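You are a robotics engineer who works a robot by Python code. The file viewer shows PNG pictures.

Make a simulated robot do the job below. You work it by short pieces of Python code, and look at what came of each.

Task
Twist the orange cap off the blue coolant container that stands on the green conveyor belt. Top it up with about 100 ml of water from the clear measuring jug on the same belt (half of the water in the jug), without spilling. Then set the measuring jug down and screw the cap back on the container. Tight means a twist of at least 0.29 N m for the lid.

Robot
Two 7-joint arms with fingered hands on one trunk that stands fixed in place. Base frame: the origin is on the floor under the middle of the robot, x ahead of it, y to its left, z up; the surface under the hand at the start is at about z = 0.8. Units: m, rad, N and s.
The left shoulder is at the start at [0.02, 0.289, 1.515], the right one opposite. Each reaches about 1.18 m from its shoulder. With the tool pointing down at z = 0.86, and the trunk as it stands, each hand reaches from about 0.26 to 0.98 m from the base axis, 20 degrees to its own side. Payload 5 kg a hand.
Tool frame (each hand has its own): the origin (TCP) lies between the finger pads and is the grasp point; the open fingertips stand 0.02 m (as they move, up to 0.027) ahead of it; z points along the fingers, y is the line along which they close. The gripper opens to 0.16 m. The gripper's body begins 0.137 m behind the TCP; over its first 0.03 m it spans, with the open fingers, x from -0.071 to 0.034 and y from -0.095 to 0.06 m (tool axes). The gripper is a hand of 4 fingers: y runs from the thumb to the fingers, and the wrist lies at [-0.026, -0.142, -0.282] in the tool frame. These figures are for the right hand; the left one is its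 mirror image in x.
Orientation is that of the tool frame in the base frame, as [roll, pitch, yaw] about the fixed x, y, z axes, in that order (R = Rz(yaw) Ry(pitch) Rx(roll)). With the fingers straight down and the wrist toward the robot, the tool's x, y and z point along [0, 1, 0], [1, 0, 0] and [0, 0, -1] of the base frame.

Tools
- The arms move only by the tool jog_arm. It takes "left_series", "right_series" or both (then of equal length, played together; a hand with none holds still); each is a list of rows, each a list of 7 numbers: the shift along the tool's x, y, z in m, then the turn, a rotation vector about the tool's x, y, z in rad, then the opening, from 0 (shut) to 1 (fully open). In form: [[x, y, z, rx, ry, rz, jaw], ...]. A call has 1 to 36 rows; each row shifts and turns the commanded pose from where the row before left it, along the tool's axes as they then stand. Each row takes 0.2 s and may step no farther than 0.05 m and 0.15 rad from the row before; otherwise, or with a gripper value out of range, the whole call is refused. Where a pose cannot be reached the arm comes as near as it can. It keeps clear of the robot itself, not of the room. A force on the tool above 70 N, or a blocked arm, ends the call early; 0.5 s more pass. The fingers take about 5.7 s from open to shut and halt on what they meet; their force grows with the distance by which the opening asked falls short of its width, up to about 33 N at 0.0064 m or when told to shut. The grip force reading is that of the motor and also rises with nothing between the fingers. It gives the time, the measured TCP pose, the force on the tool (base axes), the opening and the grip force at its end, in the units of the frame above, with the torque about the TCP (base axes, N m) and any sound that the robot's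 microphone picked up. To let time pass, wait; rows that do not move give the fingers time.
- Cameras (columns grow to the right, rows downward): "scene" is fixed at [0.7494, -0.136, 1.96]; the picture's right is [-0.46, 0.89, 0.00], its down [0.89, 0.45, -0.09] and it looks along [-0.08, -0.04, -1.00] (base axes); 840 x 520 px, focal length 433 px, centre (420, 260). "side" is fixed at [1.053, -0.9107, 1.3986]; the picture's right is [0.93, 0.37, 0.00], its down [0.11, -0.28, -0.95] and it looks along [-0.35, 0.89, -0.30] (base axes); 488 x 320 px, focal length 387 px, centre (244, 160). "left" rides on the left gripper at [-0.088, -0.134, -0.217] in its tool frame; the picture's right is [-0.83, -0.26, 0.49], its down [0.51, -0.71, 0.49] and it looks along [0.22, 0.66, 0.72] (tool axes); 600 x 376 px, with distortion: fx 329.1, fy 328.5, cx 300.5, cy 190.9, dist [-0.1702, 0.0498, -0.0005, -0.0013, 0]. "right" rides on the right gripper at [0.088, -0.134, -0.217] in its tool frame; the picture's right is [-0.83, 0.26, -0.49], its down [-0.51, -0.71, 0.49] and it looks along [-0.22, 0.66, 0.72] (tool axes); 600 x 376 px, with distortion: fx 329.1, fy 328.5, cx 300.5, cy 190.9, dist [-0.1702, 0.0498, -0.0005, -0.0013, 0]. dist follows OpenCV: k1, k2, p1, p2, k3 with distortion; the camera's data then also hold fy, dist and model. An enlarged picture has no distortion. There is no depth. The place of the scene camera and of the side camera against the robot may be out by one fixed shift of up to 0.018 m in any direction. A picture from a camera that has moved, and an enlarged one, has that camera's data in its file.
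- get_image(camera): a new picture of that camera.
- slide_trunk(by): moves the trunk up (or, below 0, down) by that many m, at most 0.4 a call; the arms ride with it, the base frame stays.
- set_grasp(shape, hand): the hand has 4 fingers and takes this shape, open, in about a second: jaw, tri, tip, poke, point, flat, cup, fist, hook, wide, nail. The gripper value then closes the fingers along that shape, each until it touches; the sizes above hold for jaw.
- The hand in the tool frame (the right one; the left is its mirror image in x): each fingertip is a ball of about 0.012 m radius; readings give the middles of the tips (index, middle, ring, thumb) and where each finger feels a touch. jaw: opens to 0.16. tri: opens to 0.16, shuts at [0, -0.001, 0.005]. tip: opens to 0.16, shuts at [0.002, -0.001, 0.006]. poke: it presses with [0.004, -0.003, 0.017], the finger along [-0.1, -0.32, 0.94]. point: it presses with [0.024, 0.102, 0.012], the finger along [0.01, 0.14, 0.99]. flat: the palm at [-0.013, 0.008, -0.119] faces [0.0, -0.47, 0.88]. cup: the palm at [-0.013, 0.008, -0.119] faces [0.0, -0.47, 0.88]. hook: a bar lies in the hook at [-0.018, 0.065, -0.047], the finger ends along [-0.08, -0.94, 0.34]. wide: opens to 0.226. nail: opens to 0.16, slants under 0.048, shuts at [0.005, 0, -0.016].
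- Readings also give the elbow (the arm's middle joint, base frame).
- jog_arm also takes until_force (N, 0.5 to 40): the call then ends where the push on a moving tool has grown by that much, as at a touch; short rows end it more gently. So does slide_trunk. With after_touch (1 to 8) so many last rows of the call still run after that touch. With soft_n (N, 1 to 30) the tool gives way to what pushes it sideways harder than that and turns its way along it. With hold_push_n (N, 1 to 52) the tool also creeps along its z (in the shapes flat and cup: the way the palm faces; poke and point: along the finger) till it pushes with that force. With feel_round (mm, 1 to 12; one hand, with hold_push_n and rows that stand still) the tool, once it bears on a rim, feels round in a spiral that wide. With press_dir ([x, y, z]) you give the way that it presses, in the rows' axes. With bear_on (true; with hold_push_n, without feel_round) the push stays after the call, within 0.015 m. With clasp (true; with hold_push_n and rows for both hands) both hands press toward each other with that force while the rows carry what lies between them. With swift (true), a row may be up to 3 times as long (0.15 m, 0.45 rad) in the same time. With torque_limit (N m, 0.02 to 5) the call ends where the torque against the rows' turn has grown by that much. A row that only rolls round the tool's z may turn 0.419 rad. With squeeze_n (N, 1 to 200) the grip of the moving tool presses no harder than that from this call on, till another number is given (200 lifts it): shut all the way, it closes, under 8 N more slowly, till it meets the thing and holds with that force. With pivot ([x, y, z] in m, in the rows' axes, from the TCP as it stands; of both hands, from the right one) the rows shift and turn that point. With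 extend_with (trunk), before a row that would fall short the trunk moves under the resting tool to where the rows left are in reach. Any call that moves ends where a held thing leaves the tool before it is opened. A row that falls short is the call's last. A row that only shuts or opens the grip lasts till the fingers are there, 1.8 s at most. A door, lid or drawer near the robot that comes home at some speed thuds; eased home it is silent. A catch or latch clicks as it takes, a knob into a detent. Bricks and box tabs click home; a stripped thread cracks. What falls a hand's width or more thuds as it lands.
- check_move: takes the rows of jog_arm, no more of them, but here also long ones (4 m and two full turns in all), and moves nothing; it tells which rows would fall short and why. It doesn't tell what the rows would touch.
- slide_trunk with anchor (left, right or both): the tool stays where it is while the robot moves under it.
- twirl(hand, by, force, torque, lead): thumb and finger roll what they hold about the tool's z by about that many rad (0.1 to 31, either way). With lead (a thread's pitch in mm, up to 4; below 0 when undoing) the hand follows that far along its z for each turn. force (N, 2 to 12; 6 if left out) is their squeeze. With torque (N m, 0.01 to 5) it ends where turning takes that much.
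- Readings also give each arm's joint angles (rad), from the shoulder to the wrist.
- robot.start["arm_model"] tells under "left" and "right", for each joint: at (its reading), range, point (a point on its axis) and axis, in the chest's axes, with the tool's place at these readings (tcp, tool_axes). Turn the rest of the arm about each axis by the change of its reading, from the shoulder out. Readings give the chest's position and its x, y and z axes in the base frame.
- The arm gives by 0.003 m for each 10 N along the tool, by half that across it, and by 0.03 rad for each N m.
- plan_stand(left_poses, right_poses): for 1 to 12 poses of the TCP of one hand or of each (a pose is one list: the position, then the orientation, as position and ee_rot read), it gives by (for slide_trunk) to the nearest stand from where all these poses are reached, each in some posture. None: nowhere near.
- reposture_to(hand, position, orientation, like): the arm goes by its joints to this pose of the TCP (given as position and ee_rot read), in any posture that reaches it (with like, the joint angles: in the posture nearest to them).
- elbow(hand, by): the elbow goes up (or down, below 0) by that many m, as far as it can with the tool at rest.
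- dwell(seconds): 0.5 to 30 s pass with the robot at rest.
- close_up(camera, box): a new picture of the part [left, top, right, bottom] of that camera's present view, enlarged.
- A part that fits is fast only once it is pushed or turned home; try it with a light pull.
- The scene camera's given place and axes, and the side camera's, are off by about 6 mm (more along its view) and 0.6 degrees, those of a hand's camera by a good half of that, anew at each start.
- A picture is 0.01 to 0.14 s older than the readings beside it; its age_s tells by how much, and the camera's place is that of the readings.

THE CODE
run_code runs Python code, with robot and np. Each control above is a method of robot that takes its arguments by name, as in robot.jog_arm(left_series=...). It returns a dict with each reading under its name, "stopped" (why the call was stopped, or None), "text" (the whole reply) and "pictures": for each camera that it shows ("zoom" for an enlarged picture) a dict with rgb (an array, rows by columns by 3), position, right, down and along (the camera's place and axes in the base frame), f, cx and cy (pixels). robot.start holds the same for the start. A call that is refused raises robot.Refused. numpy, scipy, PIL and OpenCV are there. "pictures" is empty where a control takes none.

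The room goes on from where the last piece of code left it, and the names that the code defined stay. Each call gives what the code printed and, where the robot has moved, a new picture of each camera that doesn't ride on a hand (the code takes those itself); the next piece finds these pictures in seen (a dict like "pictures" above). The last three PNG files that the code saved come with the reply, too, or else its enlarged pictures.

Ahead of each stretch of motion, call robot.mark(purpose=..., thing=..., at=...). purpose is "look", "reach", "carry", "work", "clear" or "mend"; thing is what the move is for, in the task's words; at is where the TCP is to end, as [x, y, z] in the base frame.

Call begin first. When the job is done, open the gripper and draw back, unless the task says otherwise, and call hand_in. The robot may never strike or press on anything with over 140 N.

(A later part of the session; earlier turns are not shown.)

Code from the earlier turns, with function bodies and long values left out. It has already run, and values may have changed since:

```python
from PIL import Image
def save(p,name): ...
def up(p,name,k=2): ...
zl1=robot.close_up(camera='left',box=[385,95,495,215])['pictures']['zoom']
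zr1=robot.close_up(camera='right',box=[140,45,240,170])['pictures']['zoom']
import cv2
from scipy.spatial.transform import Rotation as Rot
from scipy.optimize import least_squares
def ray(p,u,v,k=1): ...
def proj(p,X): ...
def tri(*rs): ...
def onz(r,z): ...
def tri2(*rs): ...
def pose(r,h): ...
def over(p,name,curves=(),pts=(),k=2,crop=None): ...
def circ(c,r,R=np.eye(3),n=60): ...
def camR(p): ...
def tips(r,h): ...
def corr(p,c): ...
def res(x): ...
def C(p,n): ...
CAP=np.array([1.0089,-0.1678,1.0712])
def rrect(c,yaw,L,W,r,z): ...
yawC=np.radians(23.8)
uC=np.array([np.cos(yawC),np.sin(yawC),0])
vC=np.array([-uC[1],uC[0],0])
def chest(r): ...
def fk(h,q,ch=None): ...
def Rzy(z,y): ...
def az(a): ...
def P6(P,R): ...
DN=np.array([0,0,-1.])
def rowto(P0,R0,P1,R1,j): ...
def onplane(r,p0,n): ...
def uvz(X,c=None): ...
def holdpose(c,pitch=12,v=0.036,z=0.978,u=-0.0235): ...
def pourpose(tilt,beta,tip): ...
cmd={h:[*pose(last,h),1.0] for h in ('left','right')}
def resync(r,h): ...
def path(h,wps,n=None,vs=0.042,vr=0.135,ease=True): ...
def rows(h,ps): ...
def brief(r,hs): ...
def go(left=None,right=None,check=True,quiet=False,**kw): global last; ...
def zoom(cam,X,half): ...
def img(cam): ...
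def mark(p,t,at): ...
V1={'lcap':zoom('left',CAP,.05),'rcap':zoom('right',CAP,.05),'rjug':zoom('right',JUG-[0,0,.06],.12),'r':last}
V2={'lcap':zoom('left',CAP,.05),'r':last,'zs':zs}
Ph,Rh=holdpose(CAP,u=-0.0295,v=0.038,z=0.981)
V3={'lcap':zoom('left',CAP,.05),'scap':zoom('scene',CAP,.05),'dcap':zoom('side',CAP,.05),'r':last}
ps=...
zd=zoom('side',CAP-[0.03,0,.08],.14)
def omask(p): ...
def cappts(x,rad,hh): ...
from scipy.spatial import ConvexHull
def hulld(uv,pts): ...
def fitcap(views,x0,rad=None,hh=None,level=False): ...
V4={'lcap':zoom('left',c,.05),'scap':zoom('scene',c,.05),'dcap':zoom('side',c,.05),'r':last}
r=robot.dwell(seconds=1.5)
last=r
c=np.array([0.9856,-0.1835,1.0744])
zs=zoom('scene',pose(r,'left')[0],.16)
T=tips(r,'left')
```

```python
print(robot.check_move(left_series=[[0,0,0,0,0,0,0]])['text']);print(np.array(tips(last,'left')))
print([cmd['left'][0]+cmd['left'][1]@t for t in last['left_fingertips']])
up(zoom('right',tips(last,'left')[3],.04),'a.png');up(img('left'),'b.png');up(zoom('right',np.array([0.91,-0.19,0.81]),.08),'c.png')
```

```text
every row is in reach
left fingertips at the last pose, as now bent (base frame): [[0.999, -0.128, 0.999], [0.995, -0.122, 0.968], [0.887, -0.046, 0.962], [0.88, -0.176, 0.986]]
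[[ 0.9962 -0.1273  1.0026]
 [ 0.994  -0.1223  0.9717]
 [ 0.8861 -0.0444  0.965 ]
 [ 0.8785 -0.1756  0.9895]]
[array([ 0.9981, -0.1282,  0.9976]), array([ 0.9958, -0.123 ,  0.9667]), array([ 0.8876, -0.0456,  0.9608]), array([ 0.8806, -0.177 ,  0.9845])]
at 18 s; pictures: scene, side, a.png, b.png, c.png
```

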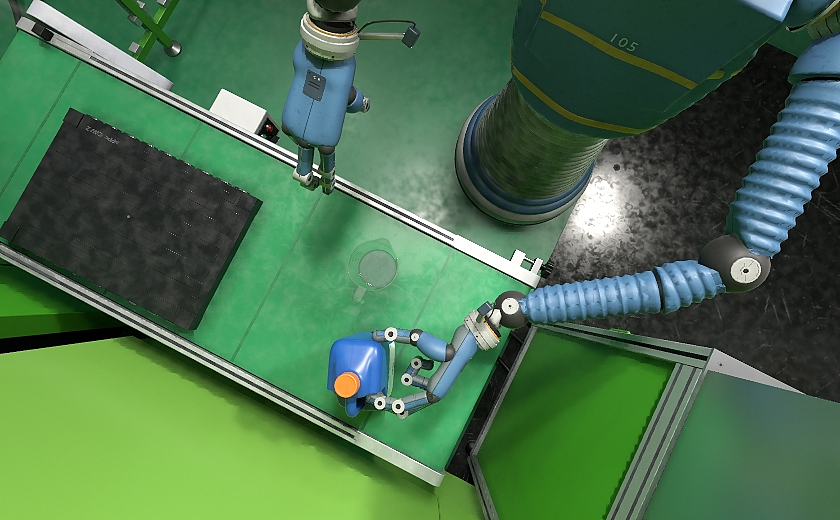

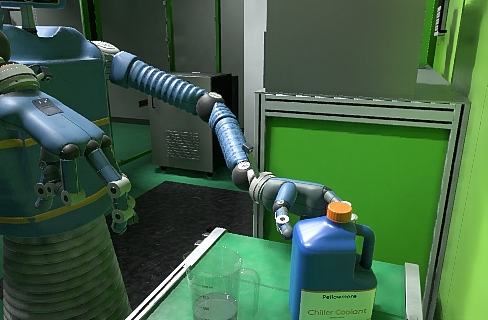

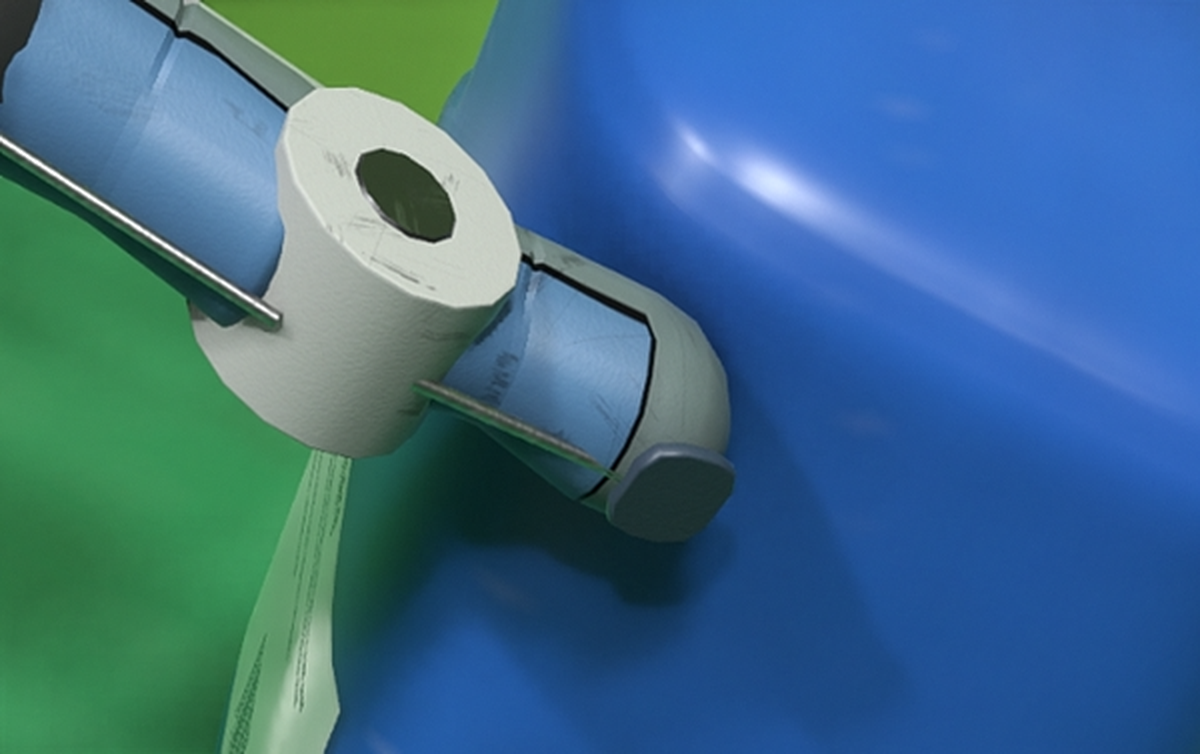

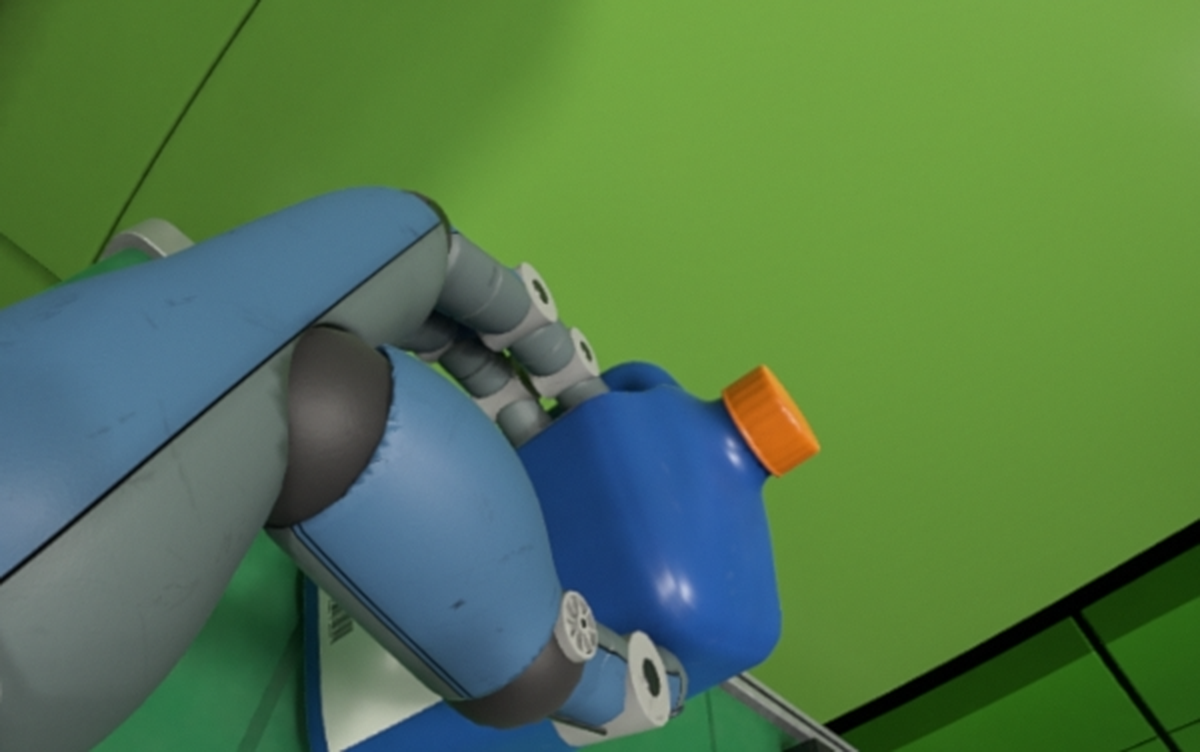

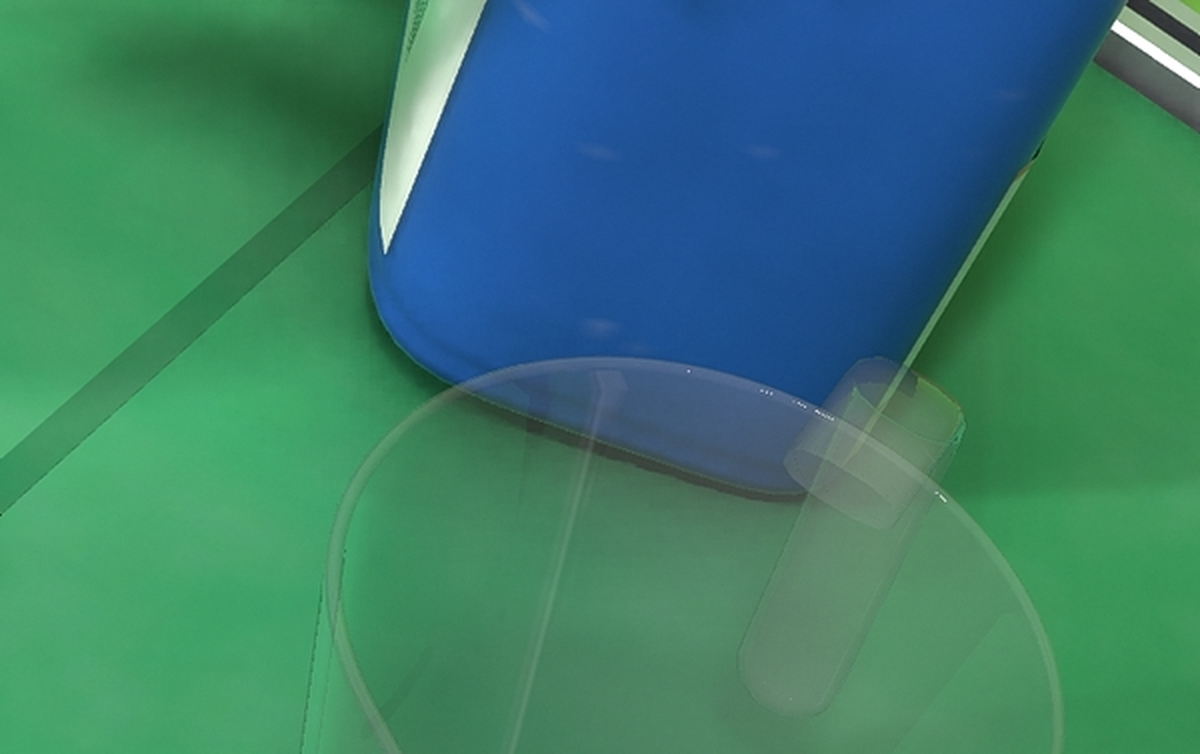

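```python
cmd['left'][0]=cmd['left'][0]+[0.0007,0,0.0015]
P,R,_=cmd['left'];Pm=pose(last,'left')[0]
R1=Rot.from_rotvec(-0.088*uC).as_matrix()@R
P1=Pm+0.016*vC+[0,0,-0.0075]
mark('mend','blue coolant container',P1)
ps=path('left',[(P1,R1,0.0)],n=6)
r=go(left=ps,squeeze_n=14)
def capnow(c,cams=('scene','side'),**k):
    vs=[(n,zoom(n,c,.05)) for n in cams];x,e=fitcap(vs,c,**k);print('cap',x,round(e,2));return x
x=capnow(np.array([0.976,-0.162,1.0715]))
```

```text
t 19.6 stopped: None {"left joints allow a turn about the tool's z of": [0.873, -0.873]} chest z 1.3136
left P [ 0.9288 -0.1294  0.9815] err [-0.0013 -0.0002  0.    ] rot err [-0.0015  0.0064 -0.0034]
   {'force': [1.1, 1.3, -1.1], 'wrist_torque': [-0.12, 0.25, 0.03], 'finger_gap': 0.1018, 'grip_force': 14.0, 'fingertips': [[-0.0155, 0.0613, 0.0061], [0.0156, 0.0627, 0.0068], [0.0459, -0.0066, -0.1042], [-0.0002, -0.0671, 0.0053]], 'touch': [[-0.015, 0.0529, 0.008], [0.0151, 0.0517, 0.0067], None, [-0.001, -0.0557, 0.0078]], 'joint angles': [1.114, 0.264, 1.587, 1.148, -0.726, 0.45, 0.361], 'elbow': [0.4162, 0.3706, 1.1211]}
cap [ 0.9728 -0.1622  1.0719  0.0062 -0.0162  0.0235  0.0211] 0.5
at 20 s; pictures: scene, side, 135_zoom.png, 137_zoom.png
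```

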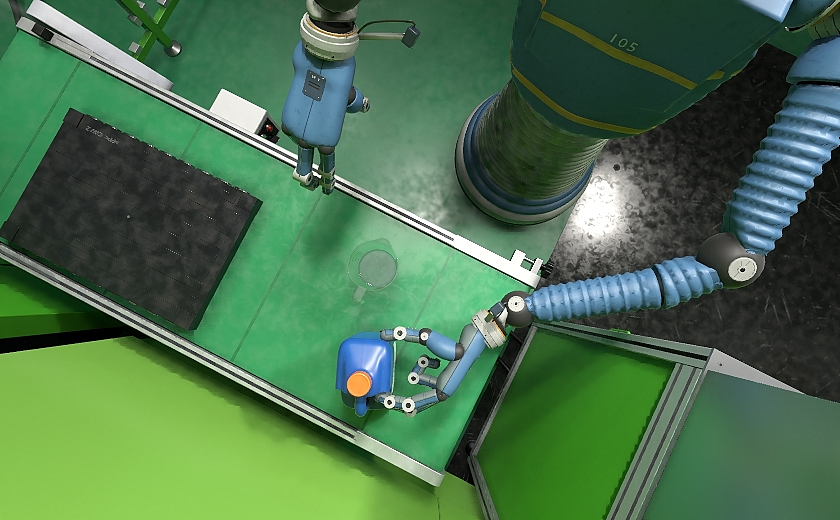

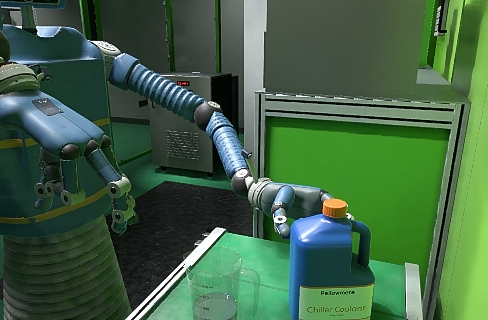

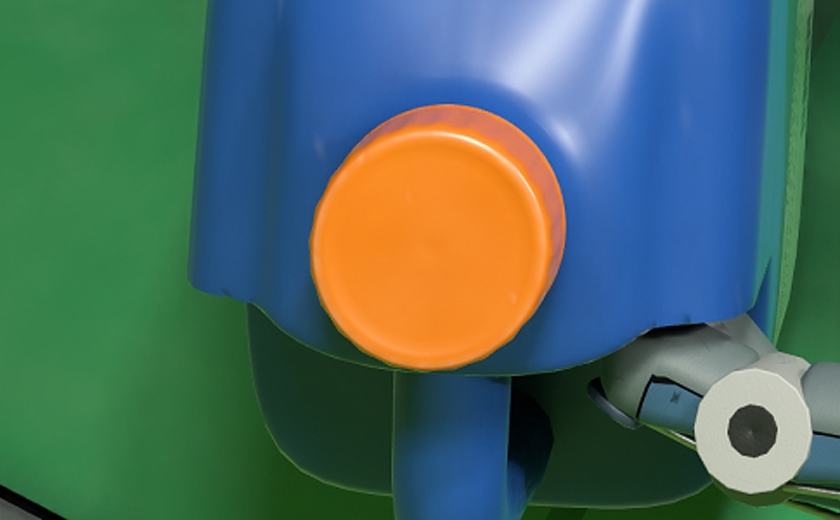

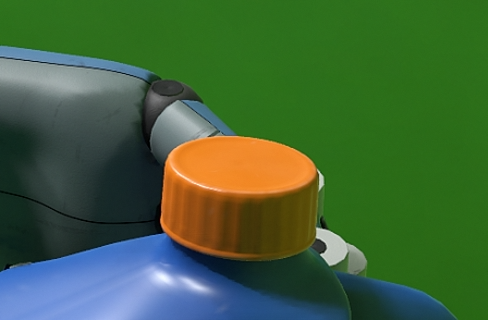

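```python
C2=np.array([0.9735,-0.1620,1.0715])
Ph,Rh=holdpose(C2,pitch=7,u=-0.028,v=0.027,z=0.980)
mark('mend','blue coolant container',Ph)
P,R,_=cmd['left']
ps=[(P,R,0.74)]+[(a,b,0.74) for a,b,_ in path('left',[(Ph,Rh,0.74)],n=4)]+[(Ph,Rh,0.0)]*3
r=go(left=ps,squeeze_n=18)
x=capnow(C2);print([uvz(t,x[:3]) for t in tips(r,'left')])
zs=zoom('scene',Ph,.16);up(zs,'a.png')
P0,R0=cmd['right'][:2]
for a in (-48,-44,-40,-36,30,34,38,42):
    t=robot.check_move(right_series=[rowto(P0,R0,x[:3]+[0,0,.05],Rzy(DN,az(-3)),.45),rowto(x[:3]+[0,0,.05],Rzy(DN,az(-3)),x[:3]-[0,0,.005],Rzy(DN,az(a)),.45)])['text'];print(a,t,x[:3]-[0,0,.005]+Rzy(DN,az(a))@last['right_fingertips'][0])
```

```text
t 24.1 stopped: None {"left joints allow a turn about the tool's z of": [0.698, -0.873]} chest z 1.3137
left P [ 0.936  -0.1485  0.9803] err [-0.001   0.0001  0.0003] rot err [ 0.0011  0.004  -0.0016]
   {'force': [3.3, -0.7, 0.6], 'mean force': [2.32, -0.01, -0.16], 'wrist_torque': [0.02, 0.0, -0.03], 'finger_gap': 0.105, 'grip_force': 18.4, 'fingertips': [[-0.0154, 0.0674, 0.0062], [0.0155, 0.0652, 0.0062], [0.046, -0.0088, -0.1016], [0.0001, -0.0664, 0.0048]], 'touch': [[-0.0162, 0.0568, 0.007], [0.0151, 0.0553, 0.0061], None, [-0.0002, -0.0552, 0.0045]], 'joint angles': [1.117, 0.213, 1.585, 1.087, -0.733, 0.447, 0.372], 'elbow': [0.4224, 0.3509, 1.1183]}
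cap [ 0.9747 -0.1608  1.0714  0.0002 -0.0112  0.0235  0.021 ] 0.44
[array([0.037 , 0.0187, 0.9946]), array([0.0347, 0.0226, 0.9639]), array([-0.0392,  0.1335,  0.9473]), array([-0.0969,  0.0223,  0.9798])]
-48 every row is in reach
right fingertips at the last pose, as now bent (base frame): [[1.045, -0.217, 1.063], [1.023, -0.237, 1.062], [0.933, -0.18, 1.153], [0.91, -0.09, 1.064]] [ 1.0473 -0.2197  1.0617]
-44 every row is in reach
right fingertips at the last pose, as now bent (base frame): [[1.049, -0.212, 1.063], [1.029, -0.234, 1.062], [0.934, -0.183, 1.154], [0.906, -0.094, 1.064]] [ 1.0513 -0.2144  1.0617]
-40 every row is in reach
right fingertips at the last pose, as now bent (base frame): [[1.053, -0.207, 1.063], [1.034, -0.23, 1.062], [0.936, -0.186, 1.154], [0.901, -0.099, 1.064]] [ 1.0548 -0.209   1.0617]
-36 every row is in reach
right fingertips at the last pose, as now bent (base frame): [[1.056, -0.201, 1.063], [1.038, -0.225, 1.062], [0.938, -0.188, 1.154], [0.897, -0.104, 1.064]] [ 1.058  -0.2033  1.0617]
30 every row is in reach
right fingertips at the last pose, as now bent (base frame): [[1.045, -0.1, 1.062], [1.06, -0.126, 1.062], [0.985, -0.202, 1.154], [0.892, -0.206, 1.064]] [ 1.0474 -0.102   1.0617]
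34 every row is in reach
right fingertips at the last pose, as now bent (base frame): [[1.041, -0.095, 1.062], [1.057, -0.12, 1.062], [0.988, -0.201, 1.154], [0.896, -0.211, 1.065]] [ 1.0431 -0.0971  1.0617]
38 every row is in reach
right fingertips at the last pose, as now bent (base frame): [[1.036, -0.091, 1.062], [1.054, -0.114, 1.062], [0.991, -0.2, 1.154], [0.899, -0.216, 1.065]] [ 1.0385 -0.0925  1.0617]
42 every row is in reach
right fingertips at the last pose, as now bent (base frame): [[1.031, -0.086, 1.062], [1.051, -0.109, 1.061], [0.994, -0.199, 1.154], [0.904, -0.221, 1.065]] [ 1.0335 -0.0882  1.0617]
at 24 s; pictures: scene, side, a.png
```

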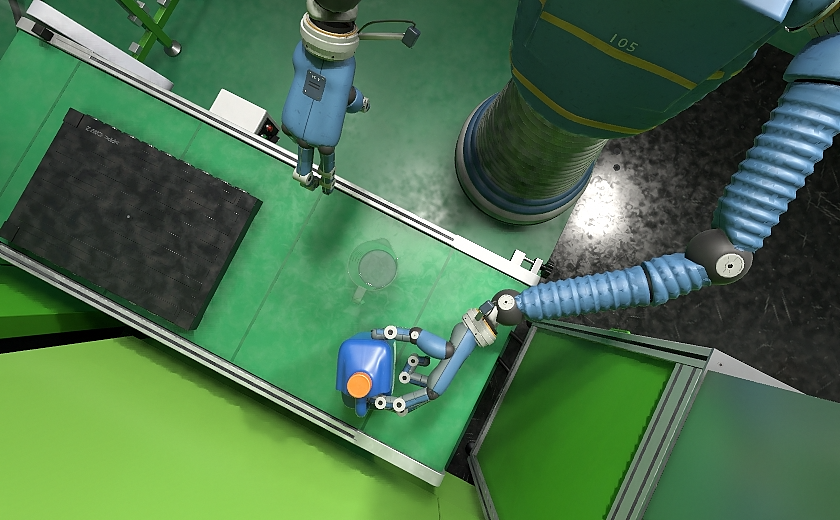

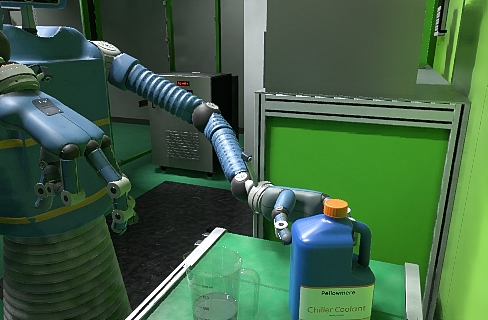

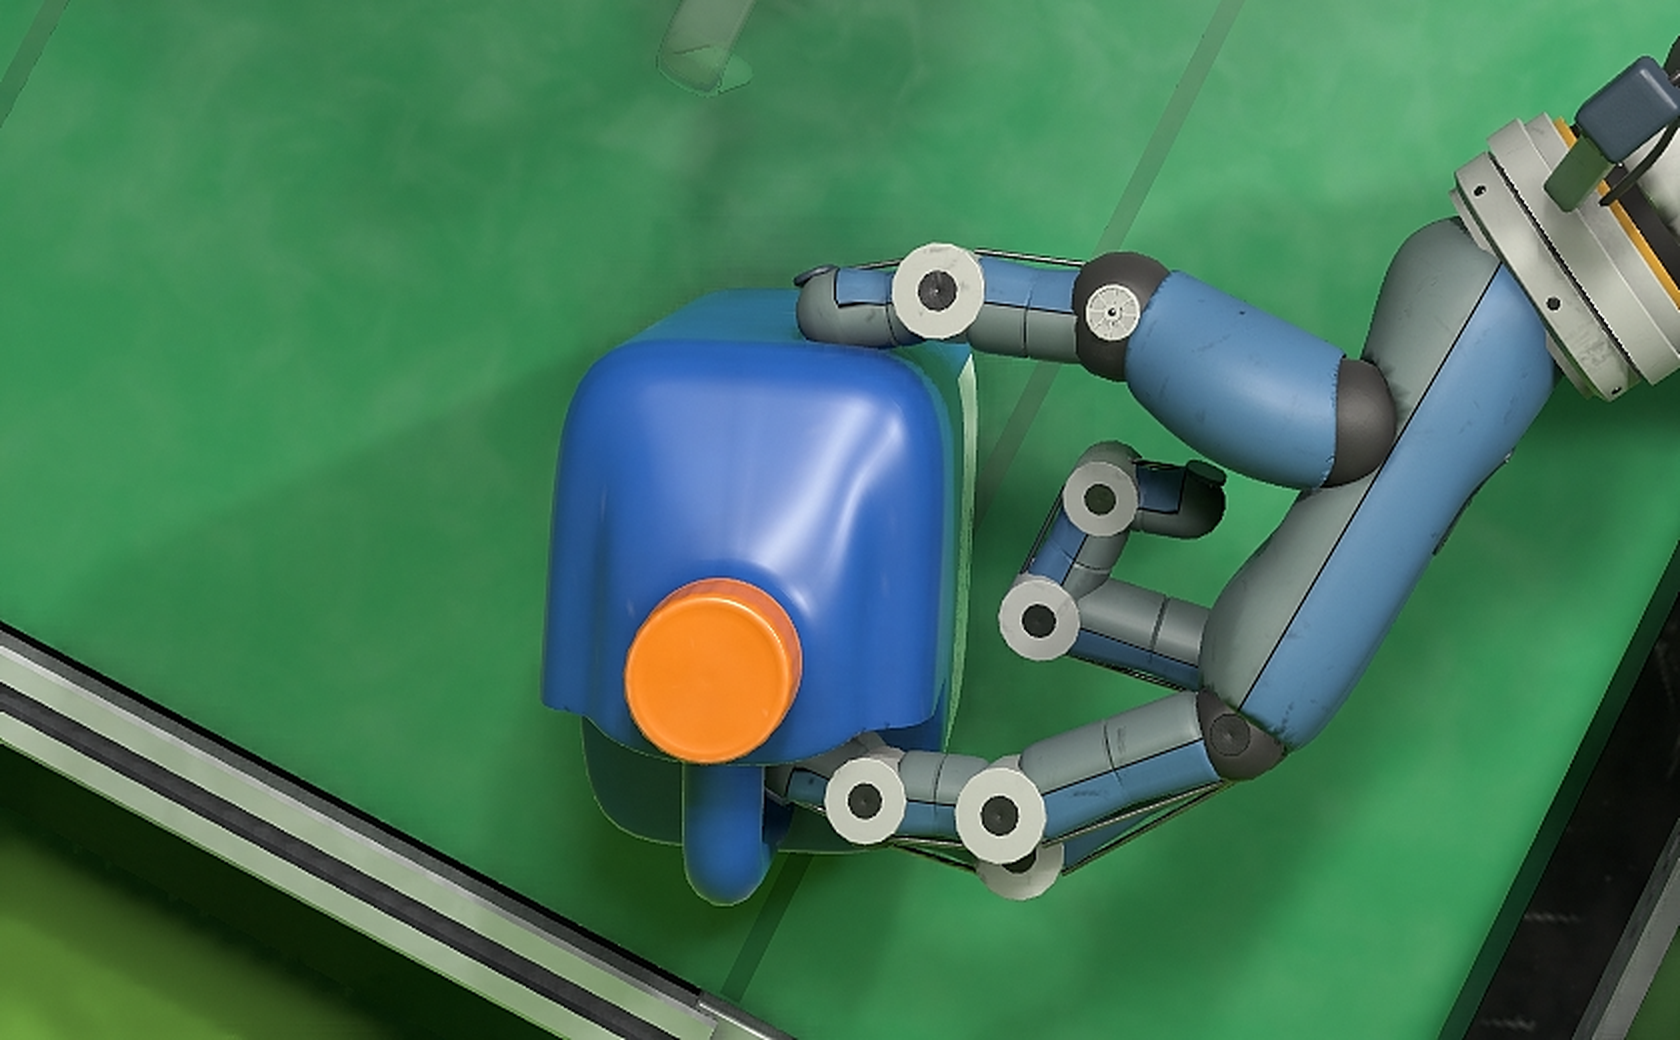

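```python
C2=x[:3].copy()
mark('reach','orange cap',C2-[0,0,.005])
Y0,Y1=-43,37
Rc=Rzy(DN,az(Y0))
ps=path('right',[(C2+[-0.07,-0.04,0.06],Rzy(DN,az(-37)),0.52),(C2+[0,0,0.033],Rc,0.47)]);print(len(ps))
r=go(right=ps);brief(r,['left'])
x=capnow(C2,cams=('side','left'),rad=.0235,hh=.0211)
T=tips(r,'right');print(np.array(T)-C2)
for n,f in (('side','a.png'),('left','b.png'),('right','c.png')):
    z=zoom(n,C2+[0,0,.015],.06);over(C(z,n),f,[circ(t,0.012,camR(z)) for t in T]+[circ(C2,.0235)])
```

```text
14
t 27.7 stopped: None {"right joints allow a turn about the tool's z of": [0.0, -1.396]} chest z 1.3136
right P [ 0.9752 -0.158   1.1047] err [0.0005 0.0028 0.0003] rot err [-0.0021  0.0124 -0.0003]
   {'force': [-0.4, 0.7, 0.3], 'wrist_torque': [-0.01, 0.01, 0.04], 'finger_gap': 0.0725, 'grip_force': 0.1, 'fingertips': [[0.0151, 0.0495, 0.0057], [-0.0149, 0.0489, 0.0055], [-0.0439, -0.0114, -0.0875], [0.0004, -0.0494, 0.0053]], 'joint angles': [1.899, -0.215, 0.175, 0.464, -0.702, -1.136, 1.204], 'elbow': [0.442, -0.1883, 1.4192]}
t 27.7 stopped: None {"right joints allow a turn about the tool's z of": [0.0, -1.396]} chest z 1.3136
left P [ 0.9364 -0.1468  0.9811] err [-0.0006  0.0018  0.0011] rot err [0.0011 0.004  0.0004]
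   {'force': [2.4, -2.0, 1.2], 'wrist_torque': [-0.03, 0.0, 0.0], 'finger_gap': 0.105, 'grip_force': 17.5, 'fingertips': [[-0.0152, 0.0663, 0.0059], [0.0155, 0.0652, 0.0062], [0.0457, -0.0068, -0.1023], [0.0001, -0.0664, 0.0048]], 'touch': [[-0.0161, 0.057, 0.0062], [0.0144, 0.0557, 0.006], None, [0.0004, -0.0554, 0.0043]], 'joint angles': [1.119, 0.216, 1.581, 1.101, -0.723, 0.456, 0.361], 'elbow': [0.4196, 0.3522, 1.1218]}
cap [ 0.9729 -0.1575  1.0703 -0.0101 -0.007   0.0235  0.022 ] 1.6
[[ 0.0469 -0.0199  0.0271]
 [ 0.026  -0.0414  0.0276]
 [-0.0367 -0.0213  0.1213]
 [-0.0354  0.0368  0.0284]]
at 28 s; pictures: scene, side, a.png, b.png, c.png
```

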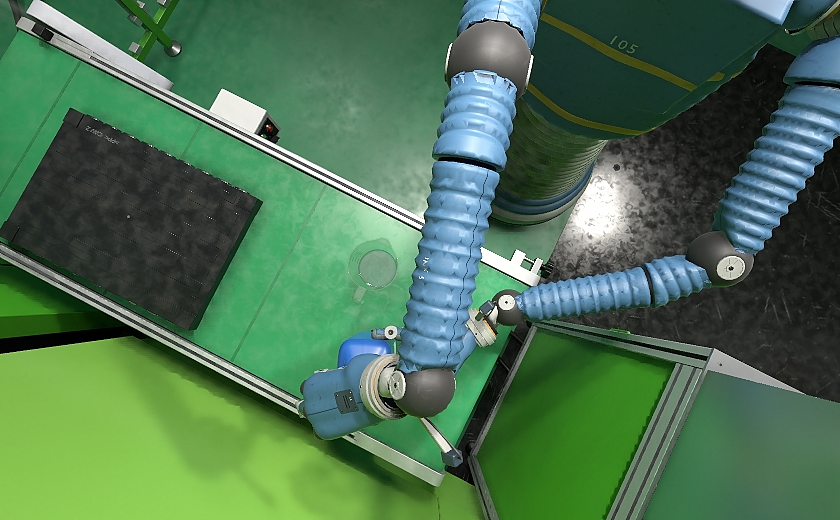

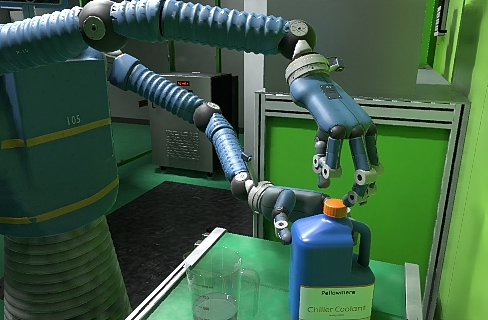

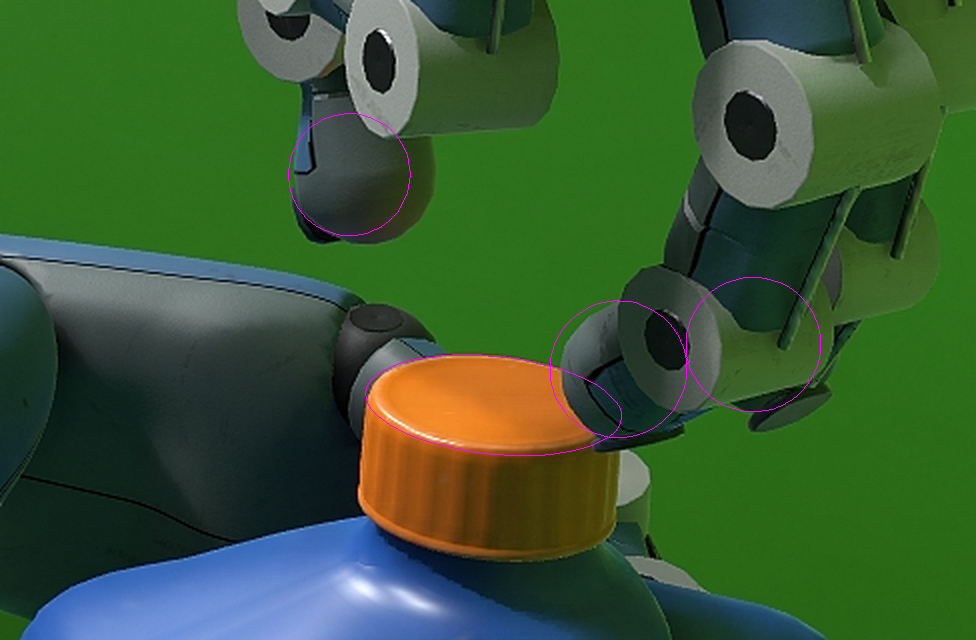

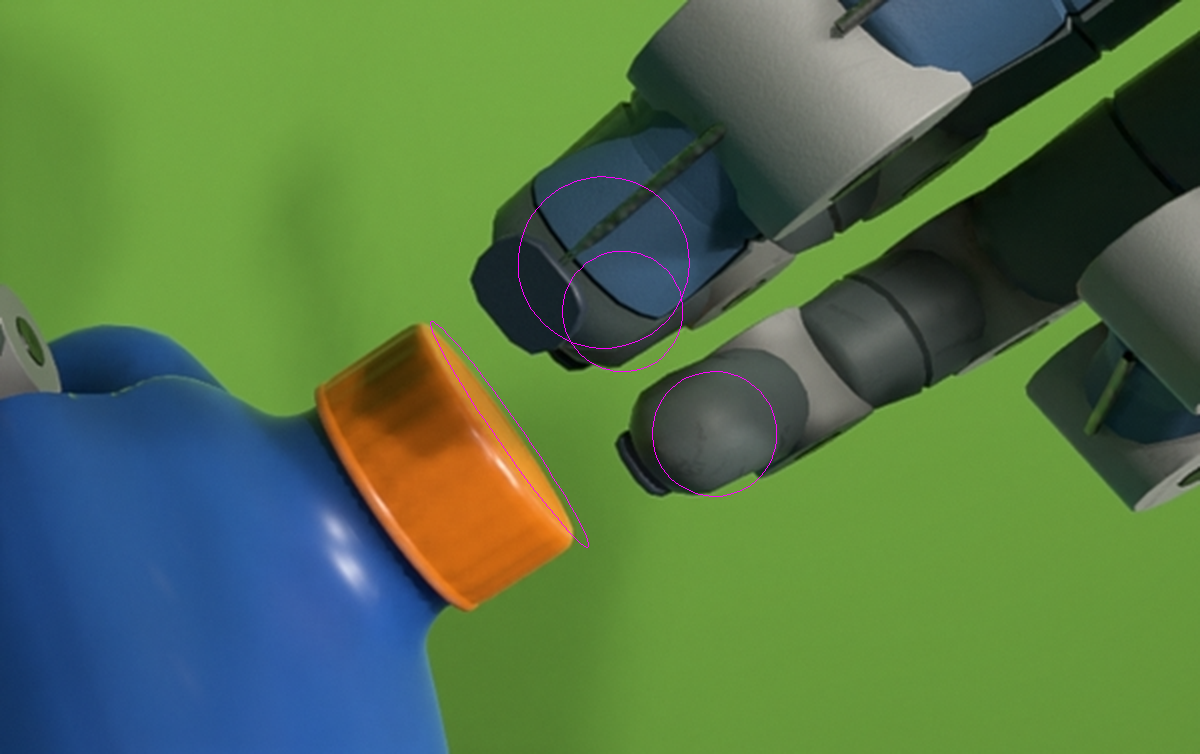

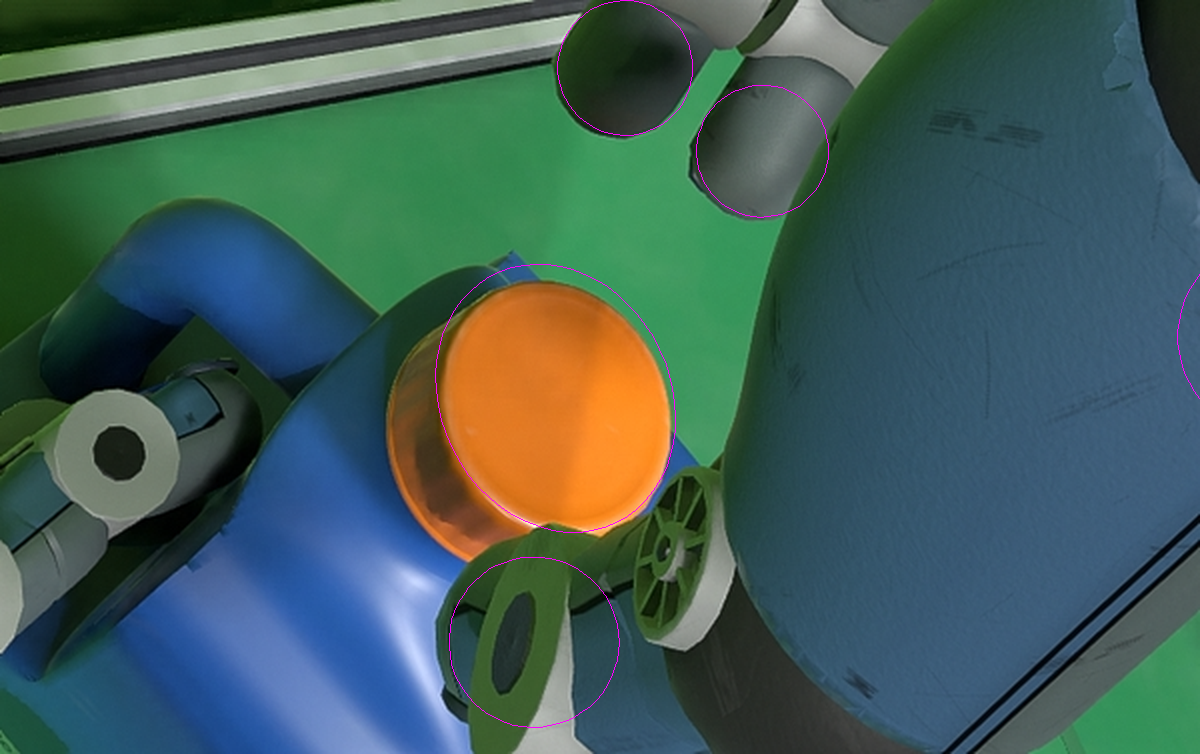

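```python
x=capnow(C2,cams=('right','side'),rad=.0235,hh=.0211,level=True)
x1=capnow(C2,cams=('right','left'),rad=.0235,hh=.0211,level=True)
C2=(x[:3]+x1[:3])/2
Pm,Rm=pose(last,'right');off=cmd['right'][0]-Pm
Pc=np.r_[C2[:2],1.0662]+off;print(C2,Pc)
mark('reach','orange cap',Pc)
ps=path('right',[(Pc,Rc,0.42)],n=4)+[(Pc,Rc,0.0)]*3
r=go(right=ps,squeeze_n=200);brief(r,['left'])
def centre3(r,h='right'):
    T=np.array(tips(r,h))[[0,1,3]];A=2*(T[1:,:2]-T[0,:2]);b=(T[1:,:2]**2).sum(1)-(T[0,:2]**2).sum();c=np.linalg.solve(A,b);return c,np.linalg.norm(T[0,:2]-c),T[:,2]
print(centre3(r))
for n,f in (('side','a.png'),('left','b.png'),('right','c.png')):
    z=zoom(n,C2,.06);over(C(z,n),f,[circ(C2,.0235)])
```

```text
cap [ 0.9736 -0.1598  1.0715 -0.     -0.      0.0235  0.022 ] 4.87
cap [ 0.9732 -0.1605  1.0702 -0.     -0.      0.0235  0.022 ] 3.39
[ 0.9734 -0.1601  1.0708] [ 0.973  -0.163   1.0659]
t 32.8 stopped: None {"right joints allow a turn about the tool's z of": [0.0, -1.396]} chest z 1.3136
right P [ 0.9717 -0.1606  1.0664] err [-0.0013  0.0024  0.0005] rot err [0.0002 0.0075 0.0017]
   {'force': [1.8, 1.3, -2.6], 'mean force': [0.23, 1.23, -0.56], 'wrist_torque': [0.01, -0.06, 0.02], 'finger_gap': 0.0358, 'grip_force': 33.0, 'fingertips': [[0.0159, 0.0285, 0.0061], [-0.0163, 0.0296, 0.006], [-0.0461, -0.0067, -0.103], [0.0004, -0.0339, 0.0043]], 'touch': [[0.0112, 0.0195, 0.0062], [-0.0122, 0.0209, 0.0056], None, [0.0009, -0.0232, 0.0044]], 'joint angles': [1.909, -0.215, 0.15, 0.581, -0.71, -1.042, 1.272], 'elbow': [0.4407, -0.1876, 1.4254]}
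t 32.8 stopped: None {"right joints allow a turn about the tool's z of": [0.0, -1.396]} chest z 1.3136
left P [ 0.9363 -0.1492  0.9808] err [-0.0007 -0.0006  0.0008] rot err [ 0.0018  0.0024 -0.0017]
   {'force': [-0.8, -1.3, 1.2], 'mean force': [1.91, -1.64, 0.98], 'wrist_torque': [0.08, -0.05, -0.03], 'finger_gap': 0.1038, 'grip_force': 18.3, 'fingertips': [[-0.0158, 0.0665, 0.0058], [0.0152, 0.0632, 0.0064], [0.0457, -0.0068, -0.1023], [-0.0002, -0.0667, 0.0053]], 'touch': [[-0.0168, 0.0561, 0.0062], [0.0157, 0.0546, 0.0061], None, [-0.0004, -0.0563, 0.0052]], 'joint angles': [1.121, 0.216, 1.58, 1.103, -0.721, 0.457, 0.36], 'elbow': [0.4217, 0.3533, 1.1218]}
(array([ 0.9706, -0.1612]), np.float64(0.03355733889359142), array([1.0601, 1.0603, 1.0623]))
at 33 s; pictures: scene, side, a.png, b.png, c.png
```

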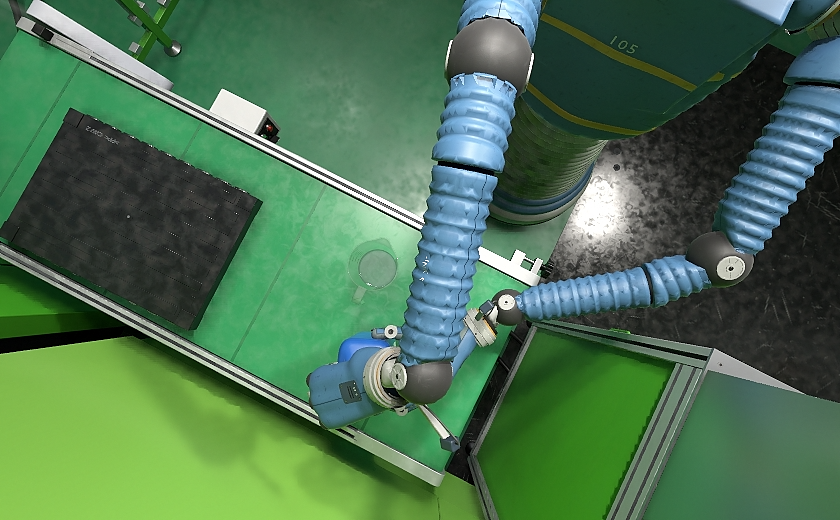

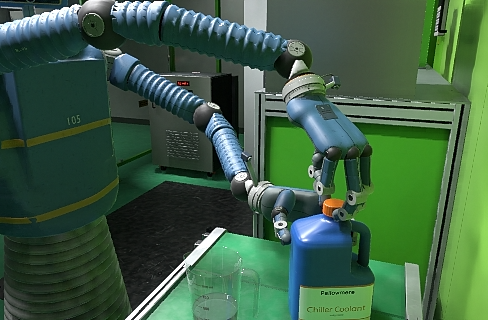

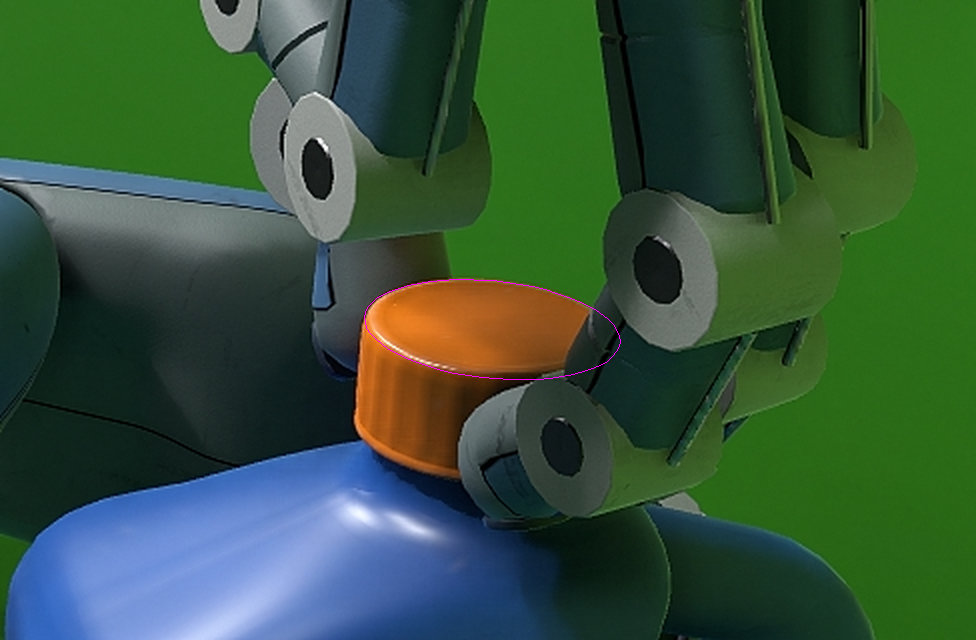

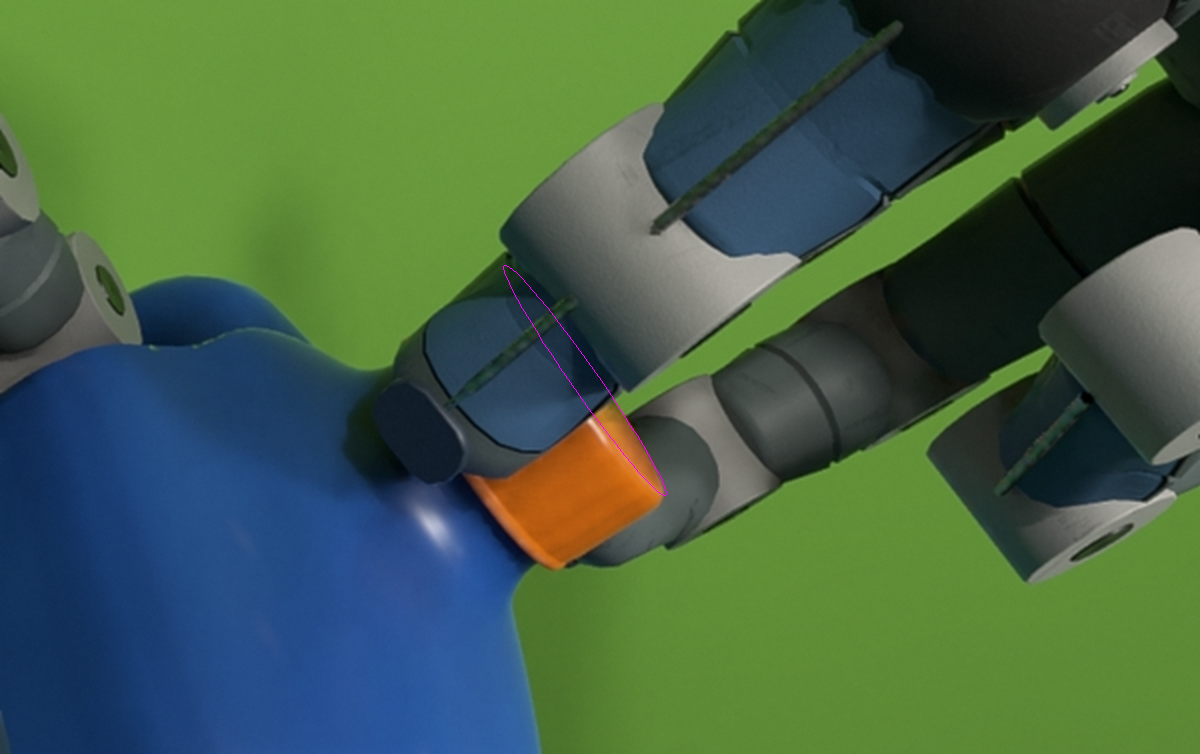

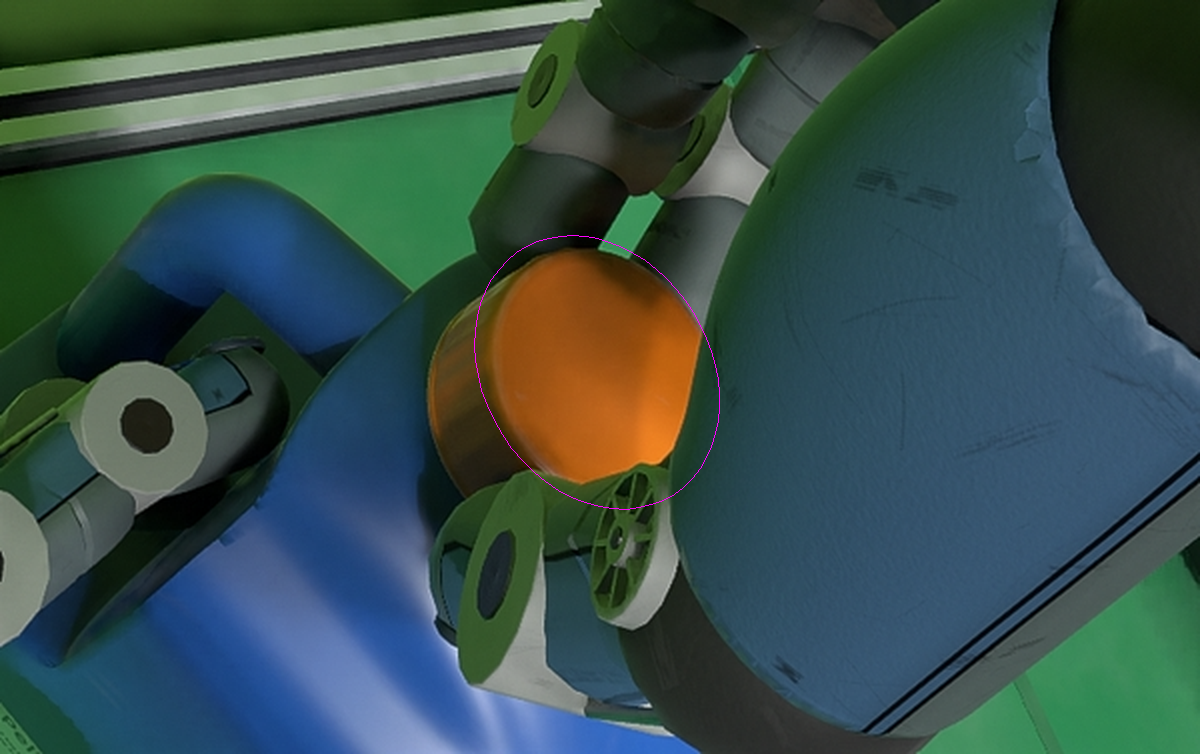

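```python
cmd['right'][0]=np.array([0.9714,-0.1608,1.0664]);Pc=cmd['right'][0].copy()
ref_l=img('left');ref_d=zoom('side',C2-[0,0,.06],.12)
mark('work','orange cap',Pc)
ps=[(Pc,Rzy(DN,az(Y0+a)),0.0) for a in (2,5,9,14,19,24)]
r=go(right=ps,torque_limit=1.5);brief(r,['left'])
z=zoom('side',C2-[0,0,.06],.12);Image.fromarray(np.vstack([ref_d['rgb'],z['rgb']])).resize((976,1280)).save('a.png')
```

```text
t 34.7 stopped: None {"right joints allow a turn about the tool's z of": [0.349, -1.047]} chest z 1.3136
right P [ 0.9711 -0.1611  1.0663] err [-0.0003 -0.0003 -0.0001] rot err [-0.0046 -0.0011 -0.0152]
   {'force': [2.4, 3.1, -2.4], 'wrist_torque': [-0.01, -0.07, -0.3], 'finger_gap': 0.0341, 'grip_force': 33.3, 'fingertips': [[0.0156, 0.0282, 0.0068], [-0.0165, 0.0284, 0.0061], [-0.0461, -0.0067, -0.103], [0.0033, -0.0333, 0.005]], 'touch': [[0.0117, 0.0197, 0.007], [-0.0119, 0.0203, 0.0056], None, [0.0008, -0.0229, 0.0056]], 'joint angles': [2.037, -0.106, 0.23, 0.867, -0.747, -0.702, 0.965], 'elbow': [0.4311, -0.2327, 1.4858]}
t 34.7 stopped: None {"right joints allow a turn about the tool's z of": [0.349, -1.047]} chest z 1.3136
left P [ 0.9367 -0.149   0.9807] err [-0.0003 -0.0004  0.0007] rot err [0.004  0.0024 0.0103]
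   {'force': [-0.8, -2.4, 2.8], 'wrist_torque': [0.12, -0.14, 0.22], 'finger_gap': 0.1039, 'grip_force': 17.9, 'fingertips': [[-0.0165, 0.0648, 0.0064], [0.0152, 0.0632, 0.0064], [0.0457, -0.0068, -0.1023], [-0.0019, -0.0671, 0.0052]], 'touch': [[-0.0173, 0.056, 0.0059], [0.0149, 0.0539, 0.0067], None, [0.0007, -0.0572, 0.0046]], 'joint angles': [1.121, 0.215, 1.576, 1.103, -0.71, 0.471, 0.351], 'elbow': [0.4217, 0.352, 1.1212]}
at 35 s; pictures: scene, side, a.png
```

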